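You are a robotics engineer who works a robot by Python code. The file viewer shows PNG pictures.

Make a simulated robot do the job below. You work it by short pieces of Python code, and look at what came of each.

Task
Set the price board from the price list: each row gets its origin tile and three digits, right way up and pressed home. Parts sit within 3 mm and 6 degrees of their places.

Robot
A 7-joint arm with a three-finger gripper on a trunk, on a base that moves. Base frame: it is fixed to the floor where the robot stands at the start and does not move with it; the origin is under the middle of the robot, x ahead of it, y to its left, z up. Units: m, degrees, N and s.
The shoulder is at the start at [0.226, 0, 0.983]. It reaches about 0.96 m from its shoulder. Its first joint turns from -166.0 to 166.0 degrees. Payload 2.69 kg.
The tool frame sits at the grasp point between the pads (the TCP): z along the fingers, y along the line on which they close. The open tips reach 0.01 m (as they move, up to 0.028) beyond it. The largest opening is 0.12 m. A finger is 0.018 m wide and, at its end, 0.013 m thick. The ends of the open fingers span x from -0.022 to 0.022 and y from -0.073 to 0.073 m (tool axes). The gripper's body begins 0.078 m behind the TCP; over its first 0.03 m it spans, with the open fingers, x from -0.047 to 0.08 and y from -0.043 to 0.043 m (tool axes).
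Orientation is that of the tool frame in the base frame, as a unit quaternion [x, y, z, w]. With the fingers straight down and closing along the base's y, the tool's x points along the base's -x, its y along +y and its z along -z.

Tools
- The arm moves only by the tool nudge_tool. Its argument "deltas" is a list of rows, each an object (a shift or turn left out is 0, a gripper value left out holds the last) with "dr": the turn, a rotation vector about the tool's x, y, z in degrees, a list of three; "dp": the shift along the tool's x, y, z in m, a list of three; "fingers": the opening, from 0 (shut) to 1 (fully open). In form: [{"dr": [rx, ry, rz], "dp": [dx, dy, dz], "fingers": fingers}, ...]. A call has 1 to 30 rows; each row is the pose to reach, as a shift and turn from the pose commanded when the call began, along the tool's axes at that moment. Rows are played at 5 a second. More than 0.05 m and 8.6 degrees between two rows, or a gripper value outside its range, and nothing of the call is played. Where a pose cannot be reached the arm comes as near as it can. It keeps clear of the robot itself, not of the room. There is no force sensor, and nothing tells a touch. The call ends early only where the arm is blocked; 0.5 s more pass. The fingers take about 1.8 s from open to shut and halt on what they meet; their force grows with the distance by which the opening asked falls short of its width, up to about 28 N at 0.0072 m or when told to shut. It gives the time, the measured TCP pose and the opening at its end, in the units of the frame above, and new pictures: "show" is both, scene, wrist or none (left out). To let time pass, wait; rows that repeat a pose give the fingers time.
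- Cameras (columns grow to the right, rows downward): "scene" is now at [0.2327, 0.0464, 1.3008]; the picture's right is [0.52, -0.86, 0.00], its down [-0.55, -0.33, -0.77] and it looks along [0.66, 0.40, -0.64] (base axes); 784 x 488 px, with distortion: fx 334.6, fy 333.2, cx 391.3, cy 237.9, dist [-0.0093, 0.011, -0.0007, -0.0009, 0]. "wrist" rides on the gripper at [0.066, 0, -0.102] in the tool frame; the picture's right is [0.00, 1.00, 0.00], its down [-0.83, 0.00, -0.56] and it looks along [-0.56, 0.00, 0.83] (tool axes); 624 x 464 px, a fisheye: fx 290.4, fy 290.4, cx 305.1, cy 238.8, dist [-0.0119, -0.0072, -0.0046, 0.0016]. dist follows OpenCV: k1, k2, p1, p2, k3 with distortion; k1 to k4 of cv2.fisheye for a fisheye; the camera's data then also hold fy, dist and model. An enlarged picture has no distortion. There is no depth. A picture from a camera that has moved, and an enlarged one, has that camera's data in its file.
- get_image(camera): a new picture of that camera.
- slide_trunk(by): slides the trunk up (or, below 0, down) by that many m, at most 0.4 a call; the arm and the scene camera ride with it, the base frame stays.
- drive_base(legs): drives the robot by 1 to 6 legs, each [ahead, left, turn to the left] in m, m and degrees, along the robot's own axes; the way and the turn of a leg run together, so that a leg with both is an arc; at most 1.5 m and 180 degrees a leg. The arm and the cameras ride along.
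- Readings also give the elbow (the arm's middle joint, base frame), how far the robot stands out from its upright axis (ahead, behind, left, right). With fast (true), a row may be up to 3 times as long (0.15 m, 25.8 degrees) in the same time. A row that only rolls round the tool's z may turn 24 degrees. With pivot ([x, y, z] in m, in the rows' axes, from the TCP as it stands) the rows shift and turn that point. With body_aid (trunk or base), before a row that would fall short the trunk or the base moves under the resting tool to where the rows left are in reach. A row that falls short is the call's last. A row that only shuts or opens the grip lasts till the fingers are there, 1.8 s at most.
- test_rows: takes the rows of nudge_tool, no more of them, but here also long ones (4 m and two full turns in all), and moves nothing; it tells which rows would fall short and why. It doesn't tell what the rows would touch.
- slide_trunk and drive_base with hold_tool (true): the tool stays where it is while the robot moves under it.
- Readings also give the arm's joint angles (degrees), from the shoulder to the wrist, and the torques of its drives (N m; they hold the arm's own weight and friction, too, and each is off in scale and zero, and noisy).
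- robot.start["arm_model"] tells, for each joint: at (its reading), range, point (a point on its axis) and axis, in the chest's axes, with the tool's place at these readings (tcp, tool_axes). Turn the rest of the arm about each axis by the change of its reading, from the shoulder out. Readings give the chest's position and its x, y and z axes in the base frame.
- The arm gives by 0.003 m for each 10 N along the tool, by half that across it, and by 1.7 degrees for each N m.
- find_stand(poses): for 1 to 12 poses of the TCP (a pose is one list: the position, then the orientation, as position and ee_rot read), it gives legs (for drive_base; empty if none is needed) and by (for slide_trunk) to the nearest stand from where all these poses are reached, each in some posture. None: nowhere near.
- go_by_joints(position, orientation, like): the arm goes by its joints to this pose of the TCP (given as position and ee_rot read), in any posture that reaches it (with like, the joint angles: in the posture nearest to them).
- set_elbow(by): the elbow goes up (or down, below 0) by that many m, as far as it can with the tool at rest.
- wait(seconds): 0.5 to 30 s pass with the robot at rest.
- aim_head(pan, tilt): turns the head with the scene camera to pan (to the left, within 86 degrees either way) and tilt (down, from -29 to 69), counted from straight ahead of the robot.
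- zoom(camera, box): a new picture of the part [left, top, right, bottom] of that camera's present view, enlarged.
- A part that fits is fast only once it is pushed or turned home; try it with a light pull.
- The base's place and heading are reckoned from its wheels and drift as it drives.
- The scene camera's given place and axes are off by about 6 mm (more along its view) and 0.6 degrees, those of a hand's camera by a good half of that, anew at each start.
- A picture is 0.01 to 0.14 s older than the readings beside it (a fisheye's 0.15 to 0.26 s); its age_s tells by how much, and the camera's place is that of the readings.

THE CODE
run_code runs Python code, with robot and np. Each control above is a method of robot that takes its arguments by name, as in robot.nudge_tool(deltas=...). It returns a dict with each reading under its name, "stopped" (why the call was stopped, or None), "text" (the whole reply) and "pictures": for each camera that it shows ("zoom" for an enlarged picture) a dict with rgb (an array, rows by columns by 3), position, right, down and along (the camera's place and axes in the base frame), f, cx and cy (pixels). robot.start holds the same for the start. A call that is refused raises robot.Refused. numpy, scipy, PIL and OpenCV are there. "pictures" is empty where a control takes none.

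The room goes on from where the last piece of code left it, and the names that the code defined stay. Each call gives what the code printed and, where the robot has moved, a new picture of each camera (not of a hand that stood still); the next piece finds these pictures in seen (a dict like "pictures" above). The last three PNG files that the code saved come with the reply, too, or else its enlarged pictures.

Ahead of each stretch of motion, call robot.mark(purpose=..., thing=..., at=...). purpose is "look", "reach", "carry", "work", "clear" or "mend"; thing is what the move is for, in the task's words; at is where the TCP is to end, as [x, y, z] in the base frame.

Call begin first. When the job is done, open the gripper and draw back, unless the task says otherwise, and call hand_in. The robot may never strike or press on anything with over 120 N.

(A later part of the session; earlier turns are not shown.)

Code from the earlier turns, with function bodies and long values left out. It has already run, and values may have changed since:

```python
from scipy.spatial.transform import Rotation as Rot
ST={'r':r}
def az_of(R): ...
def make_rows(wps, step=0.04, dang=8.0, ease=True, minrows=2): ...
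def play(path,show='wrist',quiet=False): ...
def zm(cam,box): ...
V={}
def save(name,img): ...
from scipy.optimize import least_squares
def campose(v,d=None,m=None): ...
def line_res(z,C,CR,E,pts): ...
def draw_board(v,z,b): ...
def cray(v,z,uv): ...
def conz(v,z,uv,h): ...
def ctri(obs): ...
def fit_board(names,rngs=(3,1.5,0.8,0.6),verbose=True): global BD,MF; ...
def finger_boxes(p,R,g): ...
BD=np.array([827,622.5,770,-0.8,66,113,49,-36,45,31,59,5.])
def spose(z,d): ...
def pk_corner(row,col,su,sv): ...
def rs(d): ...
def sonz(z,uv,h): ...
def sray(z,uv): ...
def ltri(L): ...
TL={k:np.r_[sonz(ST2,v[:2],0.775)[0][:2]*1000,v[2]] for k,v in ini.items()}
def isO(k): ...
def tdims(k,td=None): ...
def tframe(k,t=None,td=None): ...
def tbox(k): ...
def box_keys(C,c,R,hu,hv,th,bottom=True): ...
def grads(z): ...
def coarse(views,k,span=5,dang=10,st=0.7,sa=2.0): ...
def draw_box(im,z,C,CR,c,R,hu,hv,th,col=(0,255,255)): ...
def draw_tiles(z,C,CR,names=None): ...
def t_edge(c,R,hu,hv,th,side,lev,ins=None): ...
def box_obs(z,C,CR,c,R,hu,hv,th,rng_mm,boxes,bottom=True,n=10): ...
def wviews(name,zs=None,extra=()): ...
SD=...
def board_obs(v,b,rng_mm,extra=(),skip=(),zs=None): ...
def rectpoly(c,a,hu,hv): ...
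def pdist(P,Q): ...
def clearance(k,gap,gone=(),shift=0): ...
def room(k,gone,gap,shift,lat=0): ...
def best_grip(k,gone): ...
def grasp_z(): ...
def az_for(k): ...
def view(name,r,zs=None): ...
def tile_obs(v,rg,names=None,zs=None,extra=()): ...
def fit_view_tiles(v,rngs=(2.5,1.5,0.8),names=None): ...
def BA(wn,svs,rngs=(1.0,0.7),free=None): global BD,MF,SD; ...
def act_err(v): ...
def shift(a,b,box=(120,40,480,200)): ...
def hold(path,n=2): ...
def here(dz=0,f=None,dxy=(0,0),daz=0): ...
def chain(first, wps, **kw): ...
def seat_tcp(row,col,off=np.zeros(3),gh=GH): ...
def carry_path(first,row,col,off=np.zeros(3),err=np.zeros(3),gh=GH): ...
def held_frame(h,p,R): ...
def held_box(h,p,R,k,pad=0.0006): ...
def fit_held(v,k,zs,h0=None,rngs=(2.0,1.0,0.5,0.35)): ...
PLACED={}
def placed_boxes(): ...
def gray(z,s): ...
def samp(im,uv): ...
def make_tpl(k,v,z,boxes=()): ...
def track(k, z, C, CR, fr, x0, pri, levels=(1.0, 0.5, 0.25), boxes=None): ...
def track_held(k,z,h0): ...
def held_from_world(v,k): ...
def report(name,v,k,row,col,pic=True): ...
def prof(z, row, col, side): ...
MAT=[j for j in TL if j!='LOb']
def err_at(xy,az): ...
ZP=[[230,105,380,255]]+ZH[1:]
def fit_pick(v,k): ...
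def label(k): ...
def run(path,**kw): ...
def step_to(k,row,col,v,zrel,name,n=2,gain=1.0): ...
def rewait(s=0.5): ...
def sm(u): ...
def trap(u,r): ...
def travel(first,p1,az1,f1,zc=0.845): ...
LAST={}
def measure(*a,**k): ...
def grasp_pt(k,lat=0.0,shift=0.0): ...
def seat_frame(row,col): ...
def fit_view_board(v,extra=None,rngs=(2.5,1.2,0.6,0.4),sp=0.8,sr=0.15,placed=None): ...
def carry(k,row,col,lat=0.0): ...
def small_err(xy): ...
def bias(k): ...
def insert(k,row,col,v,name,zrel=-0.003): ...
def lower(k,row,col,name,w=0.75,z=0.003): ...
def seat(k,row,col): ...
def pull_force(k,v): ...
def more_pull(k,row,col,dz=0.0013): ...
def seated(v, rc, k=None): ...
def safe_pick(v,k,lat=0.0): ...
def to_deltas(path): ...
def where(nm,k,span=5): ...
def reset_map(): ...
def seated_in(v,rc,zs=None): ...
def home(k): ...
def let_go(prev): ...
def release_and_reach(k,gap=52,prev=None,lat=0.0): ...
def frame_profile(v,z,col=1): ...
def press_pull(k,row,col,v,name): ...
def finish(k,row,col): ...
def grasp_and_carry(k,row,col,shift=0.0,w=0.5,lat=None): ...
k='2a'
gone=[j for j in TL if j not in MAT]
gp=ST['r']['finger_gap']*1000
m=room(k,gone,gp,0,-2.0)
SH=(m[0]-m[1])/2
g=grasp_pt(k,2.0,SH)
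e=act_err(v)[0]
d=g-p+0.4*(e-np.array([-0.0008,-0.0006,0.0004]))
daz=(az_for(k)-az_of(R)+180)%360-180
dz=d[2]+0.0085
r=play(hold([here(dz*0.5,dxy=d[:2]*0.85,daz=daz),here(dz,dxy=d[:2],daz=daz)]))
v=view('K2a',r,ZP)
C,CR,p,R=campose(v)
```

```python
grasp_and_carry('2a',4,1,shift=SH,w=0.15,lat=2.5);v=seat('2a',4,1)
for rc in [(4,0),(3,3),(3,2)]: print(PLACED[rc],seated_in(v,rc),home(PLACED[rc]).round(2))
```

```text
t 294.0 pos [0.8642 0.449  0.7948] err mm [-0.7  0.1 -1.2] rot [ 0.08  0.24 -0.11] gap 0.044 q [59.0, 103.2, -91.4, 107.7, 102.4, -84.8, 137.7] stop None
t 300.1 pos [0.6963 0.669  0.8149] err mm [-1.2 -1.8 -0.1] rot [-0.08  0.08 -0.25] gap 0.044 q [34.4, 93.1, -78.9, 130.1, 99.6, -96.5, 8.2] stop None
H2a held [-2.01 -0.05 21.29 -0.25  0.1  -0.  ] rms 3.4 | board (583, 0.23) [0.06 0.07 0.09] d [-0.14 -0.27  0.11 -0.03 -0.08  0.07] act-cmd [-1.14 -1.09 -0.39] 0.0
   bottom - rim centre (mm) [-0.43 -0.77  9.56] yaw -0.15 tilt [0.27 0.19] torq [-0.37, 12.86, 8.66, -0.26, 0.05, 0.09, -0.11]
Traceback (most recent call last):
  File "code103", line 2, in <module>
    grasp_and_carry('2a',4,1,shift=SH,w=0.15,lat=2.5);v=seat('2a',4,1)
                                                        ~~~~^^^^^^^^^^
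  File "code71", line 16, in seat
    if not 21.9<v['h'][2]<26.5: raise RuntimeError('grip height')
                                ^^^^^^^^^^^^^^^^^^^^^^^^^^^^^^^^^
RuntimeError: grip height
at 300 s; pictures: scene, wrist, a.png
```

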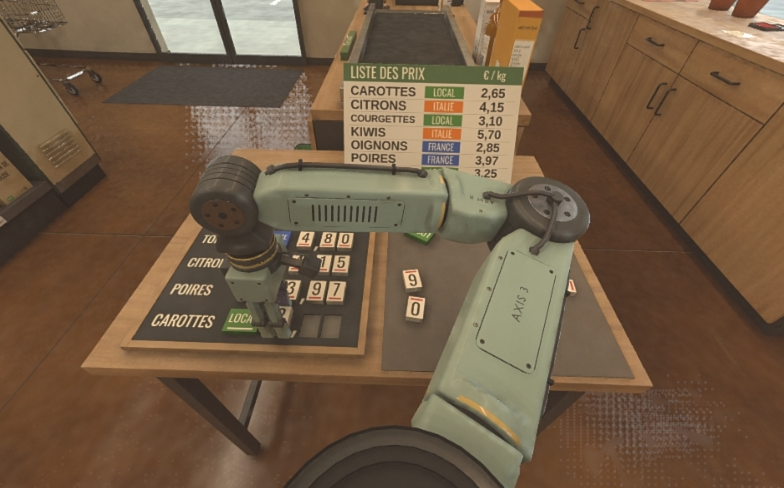

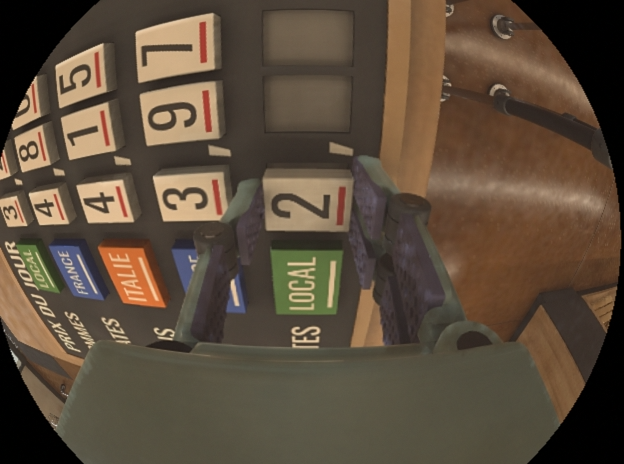

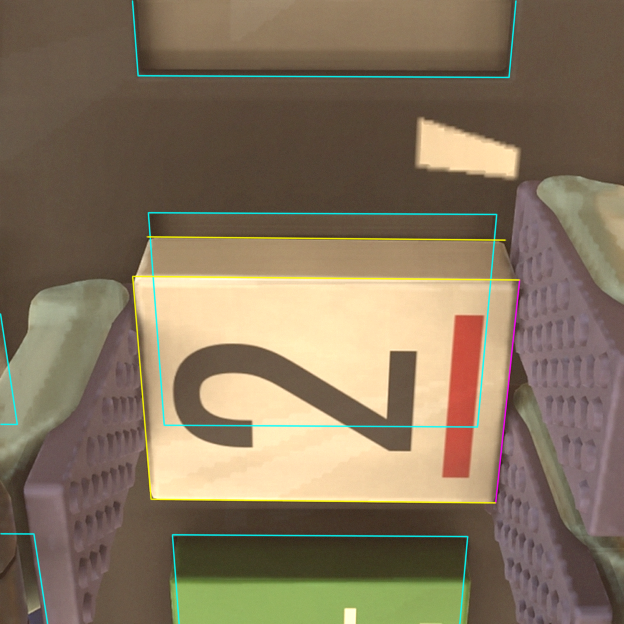

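```python
def seat(k,row,col,hmin=21.9):
    v=LAST['v'];assert v['k']==k
    if not hmin<v['h'][2]<26.5: raise RuntimeError('grip height')
    v=lower(k,row,col,'L'+k)
    if np.abs(v['off'][:2]-bias(k)).max()>0.0016: raise RuntimeError('far off')
    v=insert(k,row,col,v,'I'+k)
    if v['off'][2]>-0.0006 or np.abs(v['off'][:2]-bias(k)).max()>0.0008: raise RuntimeError('not entered')
    return finish(k,row,col)
v=seat('2a',4,1,hmin=21.0)
for rc in [(4,0),(3,3),(3,2)]: print(PLACED[rc],seated_in(v,rc),home(PLACED[rc]).round(2))
```

```text
t 301.0 pos [0.6966 0.6715 0.8087] err mm [-1.4 -0.   1. ] rot [-0.08  0.08 -0.35] gap 0.044 q [34.3, 92.6, -79.8, 130.2, 98.6, -96.1, 8.3] stop None
L2a held [-1.99 -0.05 21.25 -0.32  0.12 -0.01] rms 3.4 | board (533, 0.22) [0.06 0.06 0.1 ] d [ 0.5  -0.39 -0.54 -0.02 -0.    0.  ] act-cmd [-1.26 -0.68  0.08] -0.13
   bottom - rim centre (mm) [-0.16  0.27  2.83] yaw -0.16 tilt [0.38 0.25] torq [-0.14, 12.59, 8.72, 0.2, 0.0, 0.13, -0.12]
t 302.1 pos [0.6969 0.6706 0.8034] err mm [-1.2 -0.7  1.5] rot [-0.08 -0.08  0.19] gap 0.044 q [34.4, 92.2, -80.6, 130.5, 97.7, -95.9, 7.9] stop None
I2a held [-2.   -0.05 21.26 -0.35  0.05 -0.01] rms 3.0 | board (514, 0.23) [0.06 0.06 0.1 ] d [ 0.13 -0.62 -0.39 -0.01 -0.05  0.01] act-cmd [-1.4  -0.84  0.59] 0.26
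   bottom - rim centre (mm) [-0.02 -0.11 -2.5 ] yaw 0.34 tilt [0.17 0.15] torq [-0.87, 12.24, 8.59, -0.22, 0.1, 0.26, -0.18]
t 304.0 pos [0.6969 0.6706 0.8034] err mm [-1.2 -0.7 -0.2] rot [-0.   -0.16  0.19] gap 0.044 q [34.4, 92.0, -80.4, 130.6, 97.7, -96.0, 7.9] stop None
Q2a held [-2.   -0.04 21.24 -0.28  0.13 -0.02] rms 3.2 | board (520, 0.23) [0.05 0.06 0.1 ] d [ 0.1  -0.63 -0.59 -0.02  0.01 -0.01] act-cmd [-1.42 -0.96 -1.27] 0.25
   bottom - rim centre (mm) [-0.05 -0.15 -2.64] yaw 0.34 tilt [0.13 0.17] torq [-0.34, 12.53, 9.42, -0.55, -0.13, 0.14, -0.16]
FAST depth -2.64 force [0.9 0.5 1.5]
LOc (array([-0.04,  0.32, -2.73]), 3.5, 1.0) [-0.06  0.27 -2.88]
7a (array([ 0.22, -0.45, -2.79]), 5.1, 1.0) [ 0.03  0.1  -2.8 ]
9a (array([ 0.26, -0.31, -2.77]), 4.5, 1.0) [-0.01 -0.05 -2.69]
at 304 s; pictures: scene, wrist, a.png
```

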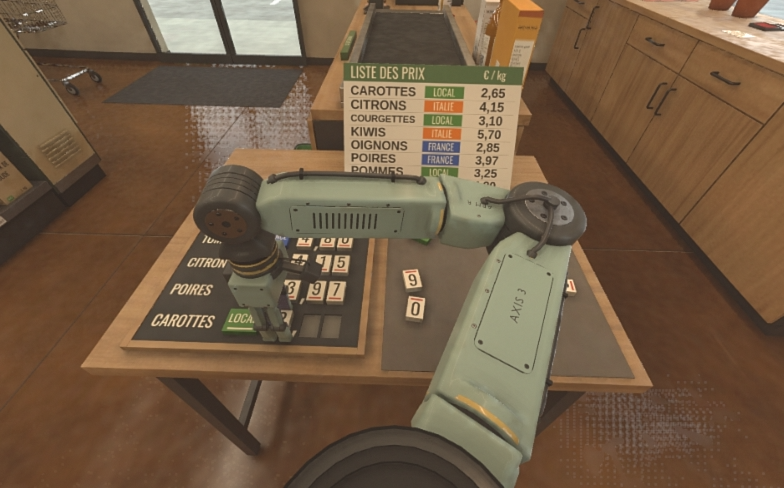

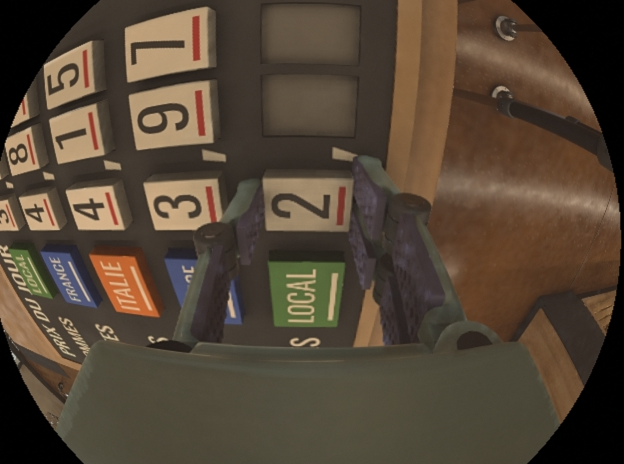

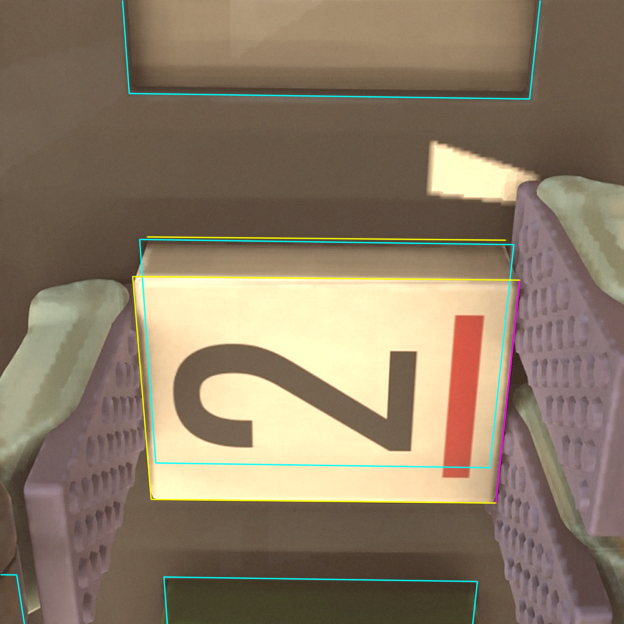

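```python
v=release_and_reach('6b',prev='2a');safe_pick(v,'6b');reset_map()
```

```text
t 308.4 pos [0.7921 0.2724 0.8126] err mm [-2.2 -0.5  2.9] rot [0.16 0.01 0.15] gap 0.052 q [83.7, 92.0, -80.7, 111.5, 95.4, -97.8, -67.6] stop None
6b [793.72 271.96   6.43] moved [0.07 0.05 0.15] pts 162 mad 0.15 tiles 3 d [ 0.5  -0.82 -0.68 -0.1   0.03  0.04] act-cmd [-1.72 -1.51  1.6 ] 0.29
in tool frame [-0.42 -1.22 37.72  0.04  0.04  0.03] room [50.  4. 50.  4.]
at 308 s; pictures: scene, wrist, a.png
```

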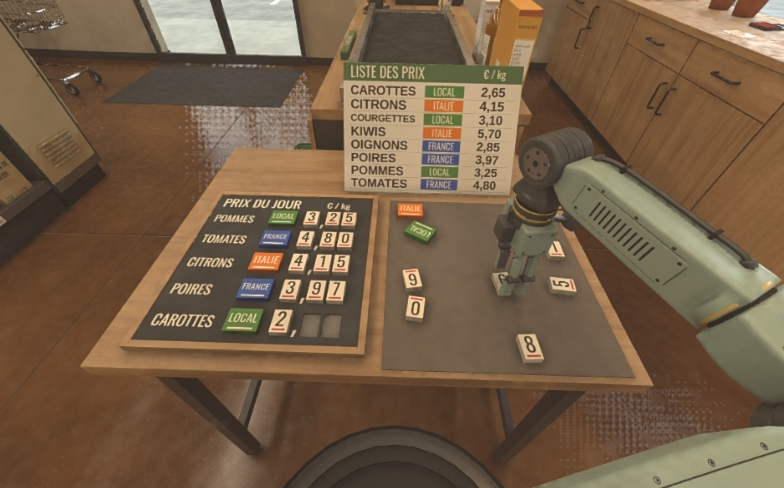

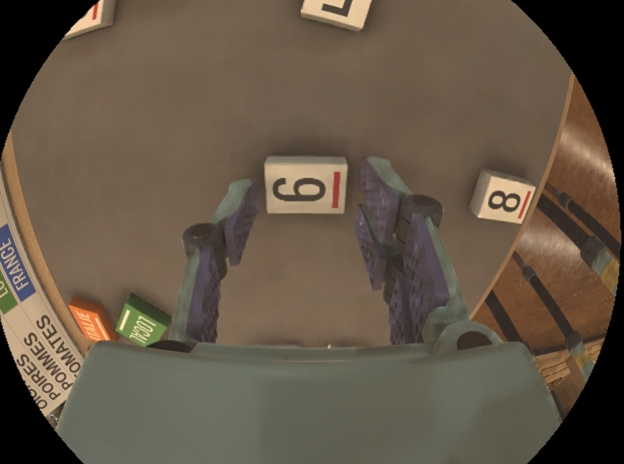

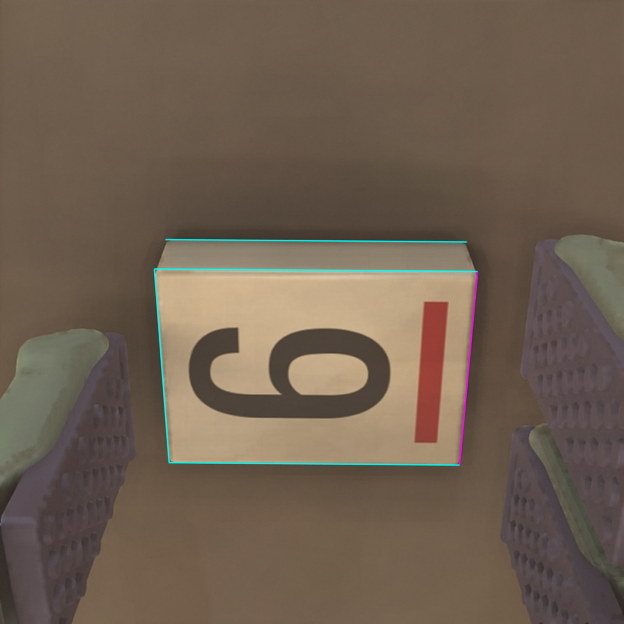

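```python
grasp_and_carry('6b',4,2,w=0.6);v=seat('6b',4,2,hmin=21.2)
s2=seated_in(v,(4,1));print('2a',s2,home('2a').round(2))
if abs(s2[0][2]-home('2a')[2])>0.6: raise RuntimeError('check the 2')
v=release_and_reach('5b',prev='6b',lat=3.0);safe_pick(v,'5b',3.0);reset_map()
```

```text
t 310.5 pos [0.7938 0.2715 0.7981] err mm [-1.1 -1.4  1.5] rot [0.16 0.01 0.18] gap 0.0439 q [83.6, 90.9, -81.9, 111.7, 94.0, -97.1, -67.6] stop None
t 314.2 pos [0.6946 0.625  0.8172] err mm [-2.2 -0.5  2.1] rot [-0.24 -0.08 -0.14] gap 0.0439 q [44.7, 104.7, -82.0, 134.0, 106.0, -85.7, 1.2] stop None
H6b held [-0.24 -0.02 24.59  0.34  0.12  0.1 ] rms 3.2 | board (577, 0.21) [0.07 0.09 0.13] d [ 0.45 -0.57 -0.69 -0.13  0.02  0.06] act-cmd [-2.25 -0.43  0.8 ] 0.03
   bottom - rim centre (mm) [-1.27  0.53  7.62] yaw -0.15 tilt [-0.38  0.49] torq [-0.19, 11.41, 8.11, -1.44, 0.04, 0.05, -0.14]
t 315.1 pos [0.6947 0.624  0.8111] err mm [-2.6 -1.2  0.4] rot [-0.24 -0.08 -0.25] gap 0.0439 q [44.8, 104.3, -82.7, 134.1, 105.2, -85.4, 1.1] stop None
L6b held [-0.25 -0.02 24.6   0.31  0.14  0.09] rms 3.1 | board (534, 0.21) [0.06 0.08 0.13] d [ 0.06 -0.6  -0.58 -0.14  0.07  0.03] act-cmd [-1.69 -1.33 -0.13] -0.1
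   bottom - rim centre (mm) [-0.26 -0.63  2.28] yaw -0.17 tilt [-0.33  0.5 ] torq [-0.5, 11.85, 8.08, -1.13, 0.01, 0.06, -0.1]
t 316.2 pos [0.6964 0.6256 0.8055] err mm [-1.1 -0.3  0. ] rot [-0.16  0.33  0.12] gap 0.0439 q [44.7, 103.7, -83.5, 134.0, 104.5, -85.2, 0.6] stop None
I6b held [-0.25 -0.01 24.59  0.26  0.1   0.08] rms 3.5 | board (524, 0.2) [0.06 0.08 0.12] d [ 0.16 -0.59  0.4  -0.27 -0.14  0.04] act-cmd [-1.31 -1.16  0.56] 0.26
   bottom - rim centre (mm) [ 0.27  0.16 -2.3 ] yaw 0.32 tilt [-0.15  0.48] torq [-0.34, 11.31, 8.78, -1.84, -0.96, 0.67, -0.17]
t 318.1 pos [0.6964 0.6256 0.8055] err mm [-1.  -0.2 -1. ] rot [-0.16  0.33  0.12] gap 0.0439 q [44.7, 103.5, -83.4, 134.1, 104.4, -85.4, 0.7] stop None
Q6b held [-0.25 -0.02 24.58  0.16 -0.02  0.1 ] rms 2.9 | board (507, 0.23) [0.06 0.07 0.12] d [-0.05 -0.96 -0.12 -0.05 -0.04  0.01] act-cmd [-1.39 -1.43 -0.98] 0.24
   bottom - rim centre (mm) [-0.02 -0.03 -2.8 ] yaw 0.27 tilt [0.01 0.14] torq [-1.57, 11.43, 9.12, -1.44, -0.09, 0.85, -0.07]
FAST depth -2.8 force [0.1 3.6 1. ]
2a (array([-0.  , -0.  , -2.64]), 4.1, 1.0) [-0.05 -0.15 -2.64]
t 323.2 pos [0.7912 0.1594 0.8099] err mm [-2.5 -0.4  0.1] rot [0.14 0.33 0.08] gap 0.0521 q [88.0, 91.4, -81.0, 98.4, 92.9, -99.0, -161.2] stop None
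5b [789.65 159.76  82.1 ] moved [ 0.17  0.07 -0.1 ] pts 163 mad 0.22 tiles 2 d [ 1.44 -0.07 -0.13 -0.01 -0.08  0.02] act-cmd [-1.83  0.56  0.21] 0.29
in tool frame [-1.93  0.96 36.37 -0.09  0.28  0.19] room [50.   4.1 49.5  4.1]
at 323 s; pictures: scene, wrist, a.png
```

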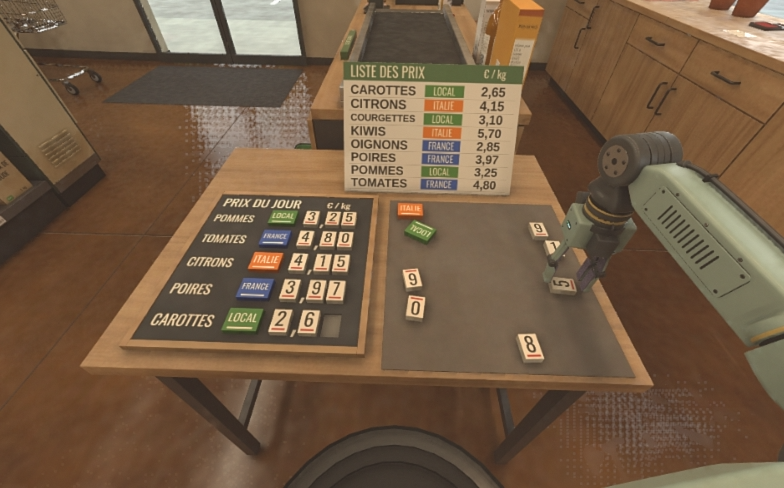

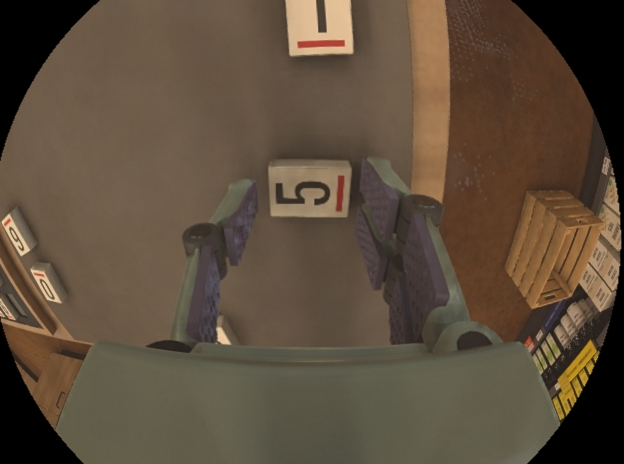

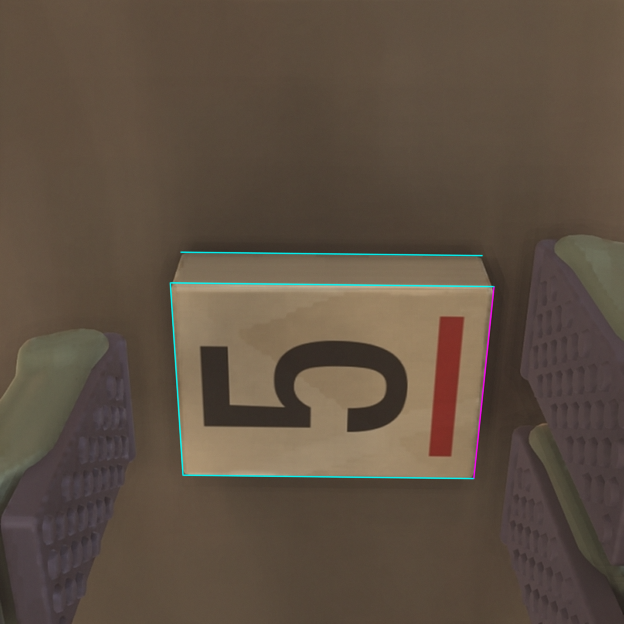

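```python
v=grasp_and_carry('5b',4,3,w=0.6)
print(v['tq'],[(j,track_held(j,v['z'][0],v['h'])[0].round(2)) for j in ('5a','5c')])
for rc in [(4,2),(4,1),(3,3)]: print(PLACED[rc],seated_in(v,rc),home(PLACED[rc]).round(2))
C,CR,p,R=campose(v)
for i,nm in ((4,'b.png'),(6,'c.png')):
    im=draw_board(v,v['z'][i],BD)
    for rc,kk in PLACED.items(): draw_box(im,v['z'][i],C,CR,*seat_frame(*rc),*tdims(kk),col=(255,0,0))
    save(nm,im)
```

```text
t 325.4 pos [0.7909 0.1575 0.798 ] err mm [-2.9 -2.   0.8] rot [ 0.12  0.11 -0.08] gap 0.0444 q [88.4, 90.9, -82.4, 98.7, 92.2, -97.4, -161.0] stop None
t 329.5 pos [0.6941 0.5852 0.8159] err mm [-2.3 -1.2  1.1] rot [-0.08  0.08  0.17] gap 0.0444 q [52.6, 105.0, -82.0, 136.5, 106.2, -84.7, -4.6] stop None
H5b held [-2.07 -0.04 23.59 -0.07 -0.4   0.26] rms 4.9 | board (300, 0.16) [0.11 0.15 0.19] d [ 0.9   0.36 -0.33 -0.17  0.04 -0.04] act-cmd [-1.14 -0.61 -0.12] 0.28
   bottom - rim centre (mm) [-0.06 -0.82  7.35] yaw -0.06 tilt [ 0.25 -0.16] torq [-0.27, 11.27, 7.99, -1.39, 0.05, 0.07, -0.14]
(301, 0.27) [('5a', array([-2.13, -0.05, 23.69, -0.06, -0.33,  0.19])), ('5c', array([-2.05, -0.  , 23.57,  0.12, -0.49,  0.24]))]
6b (array([-0.01,  0.23, -2.86]), 4.0, 0.96) [-0.02 -0.03 -2.8 ]
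2a (array([ 0.02,  0.21, -2.67]), 4.8, 1.0) [-0.05 -0.15 -2.64]
7a (array([ 0.15, -0.08, -2.57]), 4.7, 0.9) [ 0.03  0.1  -2.8 ]
at 330 s; pictures: scene, wrist, a.png, b.png, c.png
```

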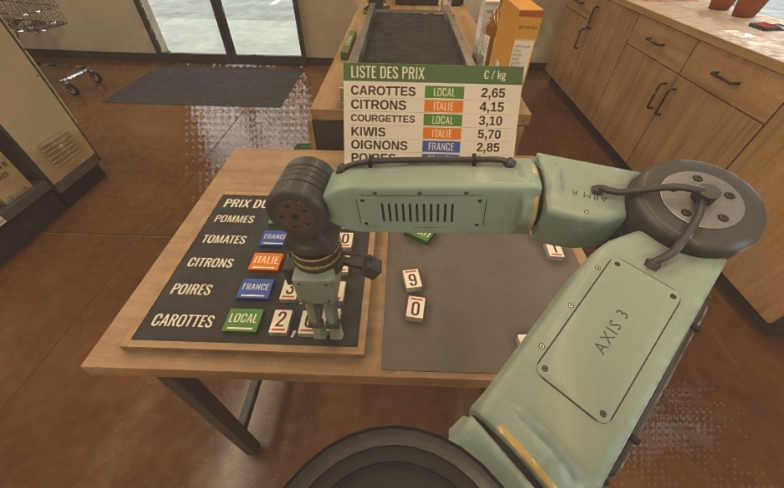

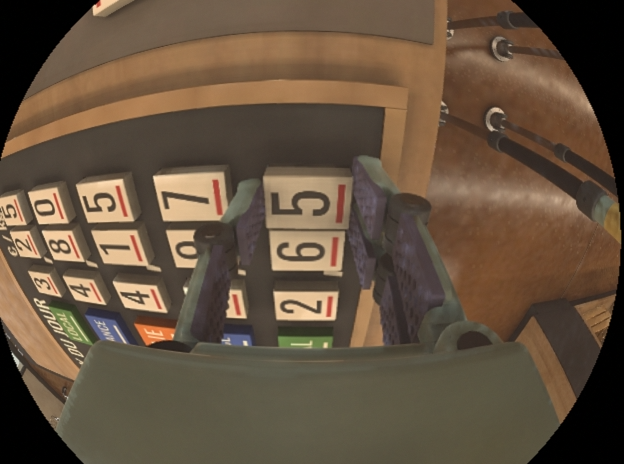

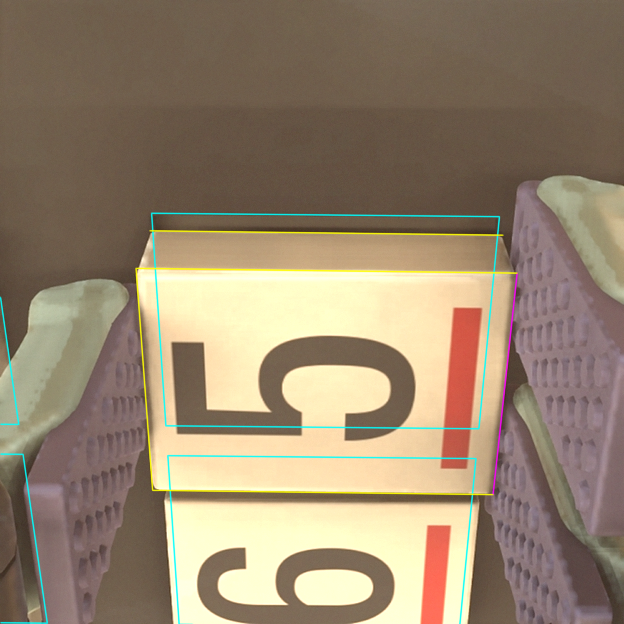

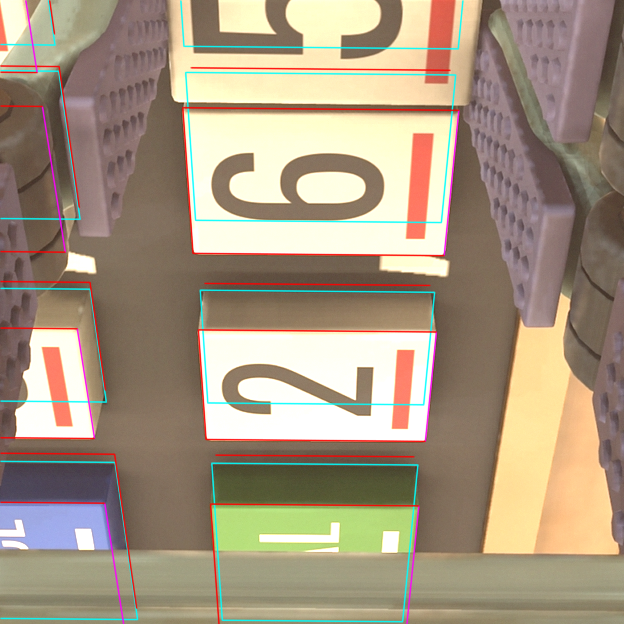

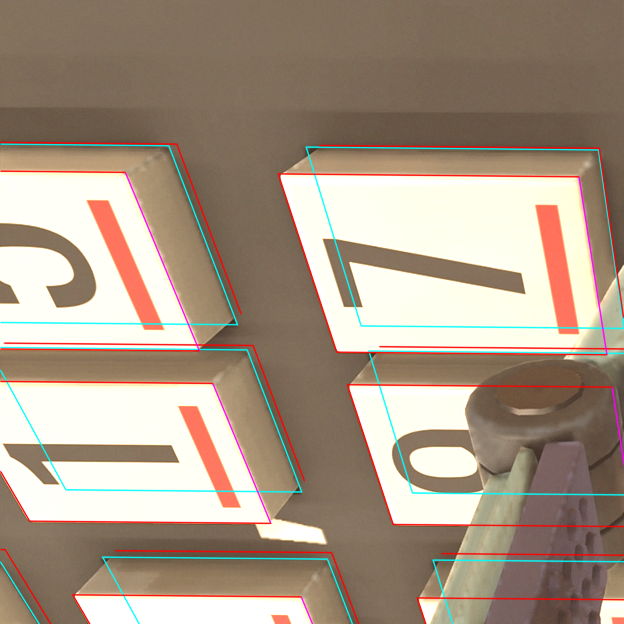

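```python
v=seat('5b',4,3,hmin=21.2)
let_go('5b')
r=ST['r'];r['pictures']=robot.get_image(camera='wrist')['pictures']
del PLACED[(4,3)]
v=measure('F5b',r,'5b',4,3,v['h']);PLACED[(4,3)]='5b'
print('6b',seated_in(v,(4,2)),home('6b').round(2))
```

```text
t 330.4 pos [0.6951 0.5862 0.8118] err mm [-1.5 -1.1  1.8] rot [-0.08  0.08  0.13] gap 0.0444 q [52.4, 104.7, -82.6, 136.6, 105.6, -84.4, -4.4] stop None
L5b held [-2.07 -0.04 23.6  -0.07 -0.43  0.25] rms 4.5 | board (291, 0.15) [0.12 0.14 0.18] d [ 0.57 -0.3  -0.15 -0.12  0.09 -0.04] act-cmd [-1.36 -0.92  1.04] 0.22
   bottom - rim centre (mm) [-0.12 -0.13  3.69] yaw -0.07 tilt [ 0.25 -0.2 ] torq [-0.42, 11.04, 7.84, -1.24, -0.01, 0.07, -0.11]
t 331.5 pos [0.695  0.5863 0.8053] err mm [-1.7 -1.2  2. ] rot [0.   0.   0.08] gap 0.0444 q [52.3, 104.2, -83.6, 136.9, 104.3, -83.9, -4.0] stop None
I5b held [-2.07 -0.04 23.6  -0.06 -0.39  0.25] rms 4.5 | board (303, 0.15) [0.11 0.12 0.18] d [ 0.33 -0.18 -0.03 -0.16  0.12  0.02] act-cmd [-1.38 -0.81  1.7 ] 0.19
   bottom - rim centre (mm) [ 0.06  0.14 -2.34] yaw -0.05 tilt [ 0.11 -0.21] torq [-0.41, 10.59, 7.13, -0.92, -0.36, 0.42, -0.09]
t 333.4 pos [0.695  0.5863 0.8053] err mm [-1.7 -1.1 -0.1] rot [-0.16 -0.16  0.08] gap 0.0444 q [52.2, 104.1, -83.4, 137.0, 104.2, -84.2, -3.9] stop None
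Q5b held [-2.08 -0.04 23.56 -0.15 -0.54  0.37] rms 5.0 | board (295, 0.15) [0.1  0.12 0.17] d [ 0.22 -0.03 -0.52 -0.04  0.01  0.01] act-cmd [-1.54 -0.88 -0.76] 0.31
   bottom - rim centre (mm) [ 0.    0.02 -2.68] yaw -0.05 tilt [-0.04 -0.36] torq [-1.14, 11.1, 9.06, -1.29, 0.01, 0.89, -0.04]
FAST depth -2.68 force [-0.1  3.2  1.8]
F5b held [-0.85  0.   24.6  -0.23 -0.27  0.36] rms 4.2 | board (299, 0.17) [0.11 0.13 0.17] d [ 0.02 -0.23 -0.22 -0.11 -0.09  0.09] act-cmd [-1.56  0.35  1.59] 0.37
   bottom - rim centre (mm) [-0.02 -0.05 -2.56] yaw 0.02 tilt [-0.07 -0.07] torq [-0.61, 11.07, 7.43, -1.28, 0.07, 0.0, -0.15]
6b (array([-0.  ,  0.19, -2.84]), 3.7, 1.0) [-0.02 -0.03 -2.8 ]
at 334 s; pictures: scene, wrist, a.png
```

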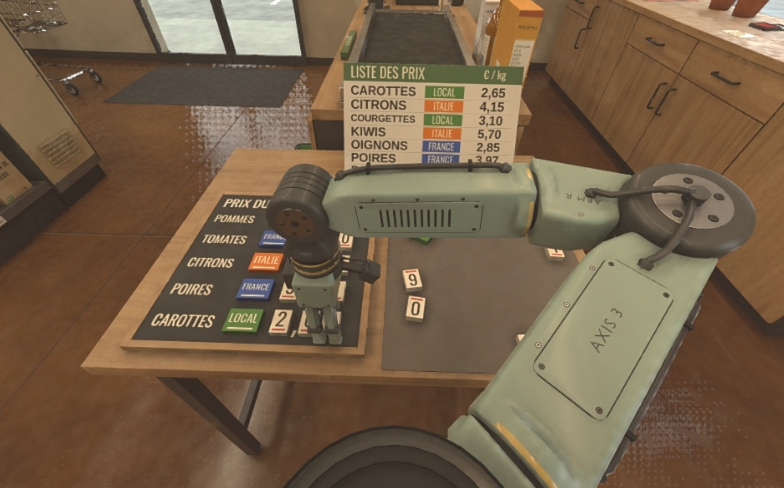

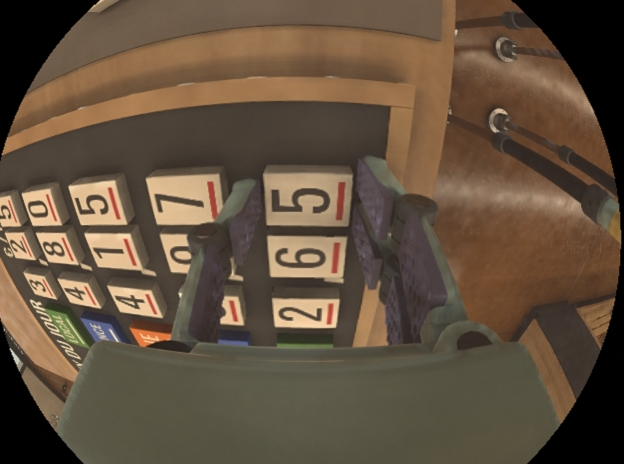

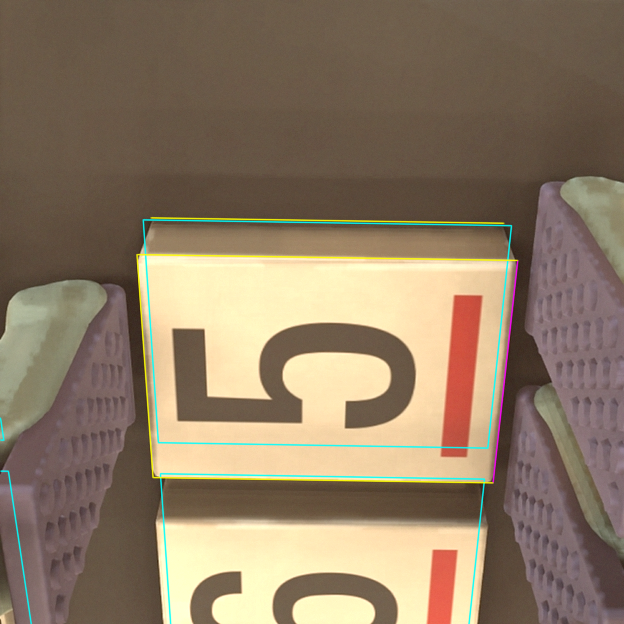

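```python
p0=ST['p'].copy();az=ST['az'];end=np.array([0.72,0.42,0.95])
robot.mark(purpose='clear',thing='price board',at=end.tolist())
path=make_rows([(p0+[0,0,0.028],az,50/120),(np.array([0.705,0.54,0.90]),az,0.7),(end,az,1.0)],step=0.035)
r=run(hold(path),show='both')
v=view('END',r,[[150,150,330,330],[260,150,440,330]])
zf=zm('scene',[135,185,390,362]);zl=zm('scene',[335,55,635,385])
save('a.png',zf['rgb']);save('b.png',zm('scene',[245,200,365,345])['rgb']);save('c.png',zl['rgb'])
print(r['text'])
```

```text
t 336.2 pos [0.7194 0.4226 0.9537] err mm [-0.6  2.6  3.7] rot [-0.08  0.24  0.08] gap 0.1201 q [77.6, 106.1, -61.9, 124.3, 119.8, -102.6, -34.6] stop None
t: 336.2
position: [0.7194, 0.4226, 0.9537]
ee_rot: [-0.701, 0.713, 0.001, -0.002]
finger_gap: 0.1201
joint angles: [77.6, 106.1, -61.9, 124.3, 119.8, -102.6, -34.6]
joint torques: [-0.69, 11.88, 7.39, -2.47, -0.09, 0.08, -0.08]
elbow: [0.4934, 0.1582, 1.0932]
joints allow a turn about the tool's z of: [30.0, -140.0]
trunk travel left (down, up): [-0.554, 0.06]
robot x, y, heading: [0.1653, 0.4836, 0.1]
stands out: [0.64, 0.306, 0.306, 0.398]
chest position: [0.2872, 0.4848, 0.977]
chest axes: [[1.0, 0.0044, 0.0], [-0.0044, 1.0, -0.0001], [0.0, 0.0001, 1.0]]
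head pan, tilt: [0.0, 45.0]
at 336 s; pictures: scene, wrist, a.png, b.png, c.png
```

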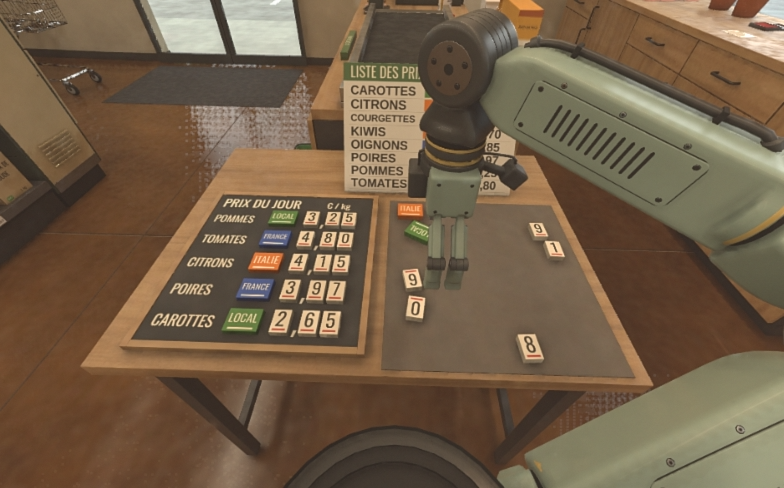

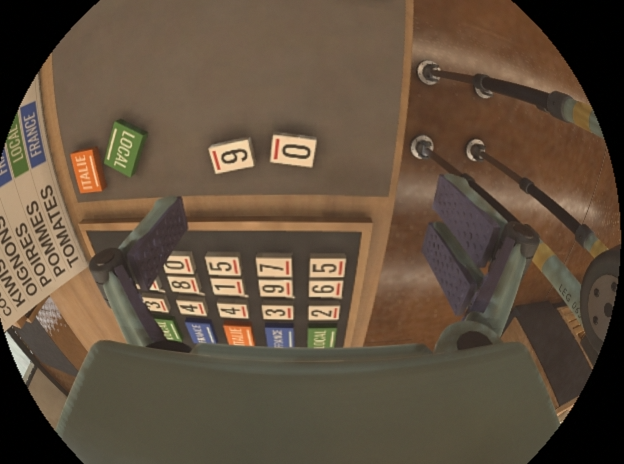

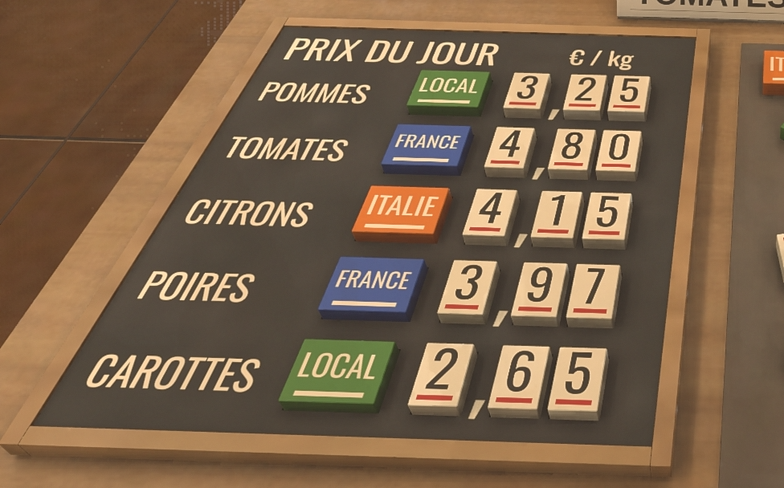

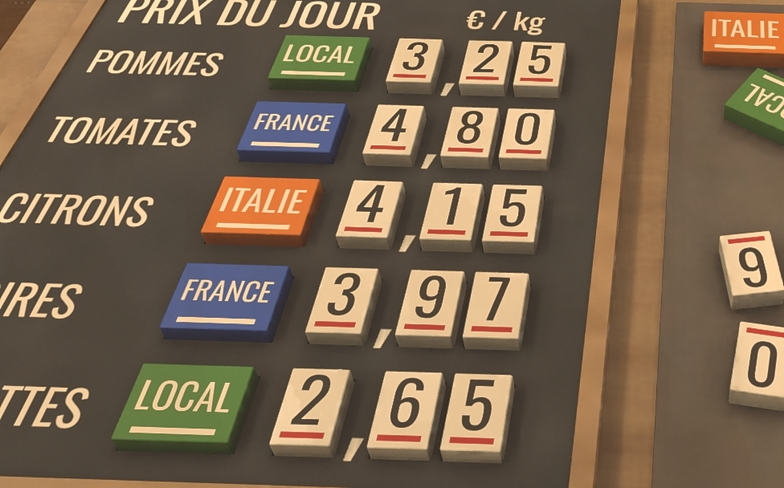

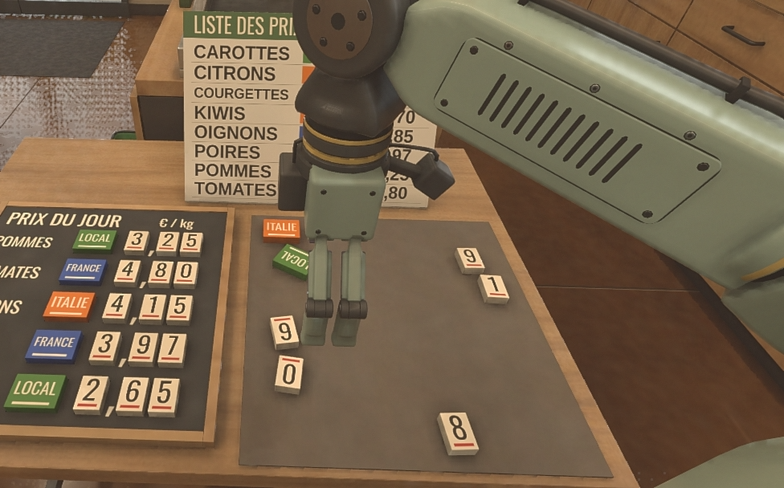

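```python
z=zm('scene',[215,200,365,345]);C0,CR0=spose(z,SD);RC=list(PLACED);x=np.zeros(6+20)
def cam(x): return C0+x[:3]/1000,Rot.from_rotvec(x[3:6],degrees=True).as_matrix()@CR0
for rg in (3,2,1.2,0.8):
    C,CR=cam(x);O=[]
    for i,rc in enumerate(RC):
        c,Rt=seat_frame(*rc);kk=PLACED[rc]
        for o in box_obs(z,C,CR,c+[0,0,x[6+i]/1000],Rt,*tdims(kk),rg,[],bottom=False):
            if o[2]=='sil' or not isO(kk): O.append((i,t_edge(c,Rt,*tdims(kk),o[0],0),o[3]))
    def res(x):
        C,CR=cam(x);return np.concatenate([x[:3]/3,x[3:6]/0.3,x[6:]/(0.1 if rg>1.5 else 1.5)]+[line_res(z,C,CR,E+[0,0,x[6+i]/1000],p) for i,E,p in O])
    s=least_squares(res,x,loss='soft_l1',f_scale=0.5);x=s.x
H=np.zeros((5,4))
for i,rc in enumerate(RC): H[rc]=x[6+i]
print((H-np.median(H)).round(2),np.median(np.abs(s.fun[26:])))
print('left on the mat',MAT)
```

```text
[[ 0.35  0.23  0.07 -0.04]
 [ 0.26  0.17  0.01 -0.09]
 [ 0.24  0.11 -0.06 -0.17]
 [ 0.06  0.04 -0.13 -0.24]
 [-0.04 -0.01 -0.19 -0.35]] 0.0891767764391235
left on the mat ['ITa', 'LOa', '6a', '0a', '9b', '1a', '8b']
at 336 s; pictures: 1160_zoom.png
```

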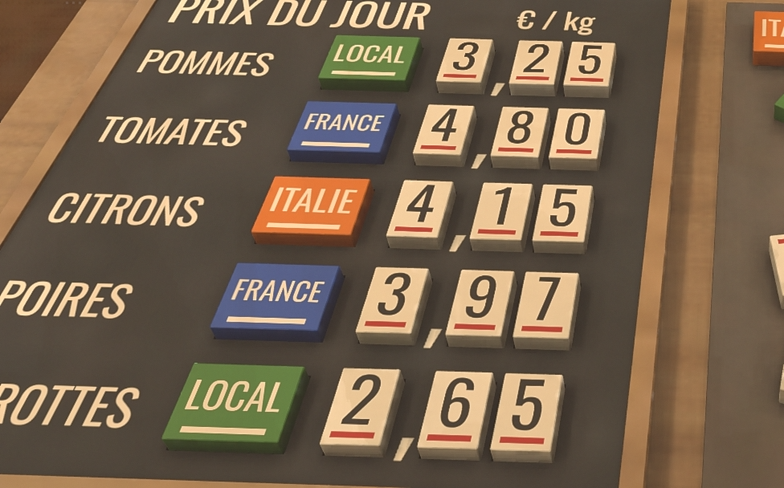

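Request:
hand_in()

```text
Handed in.
```

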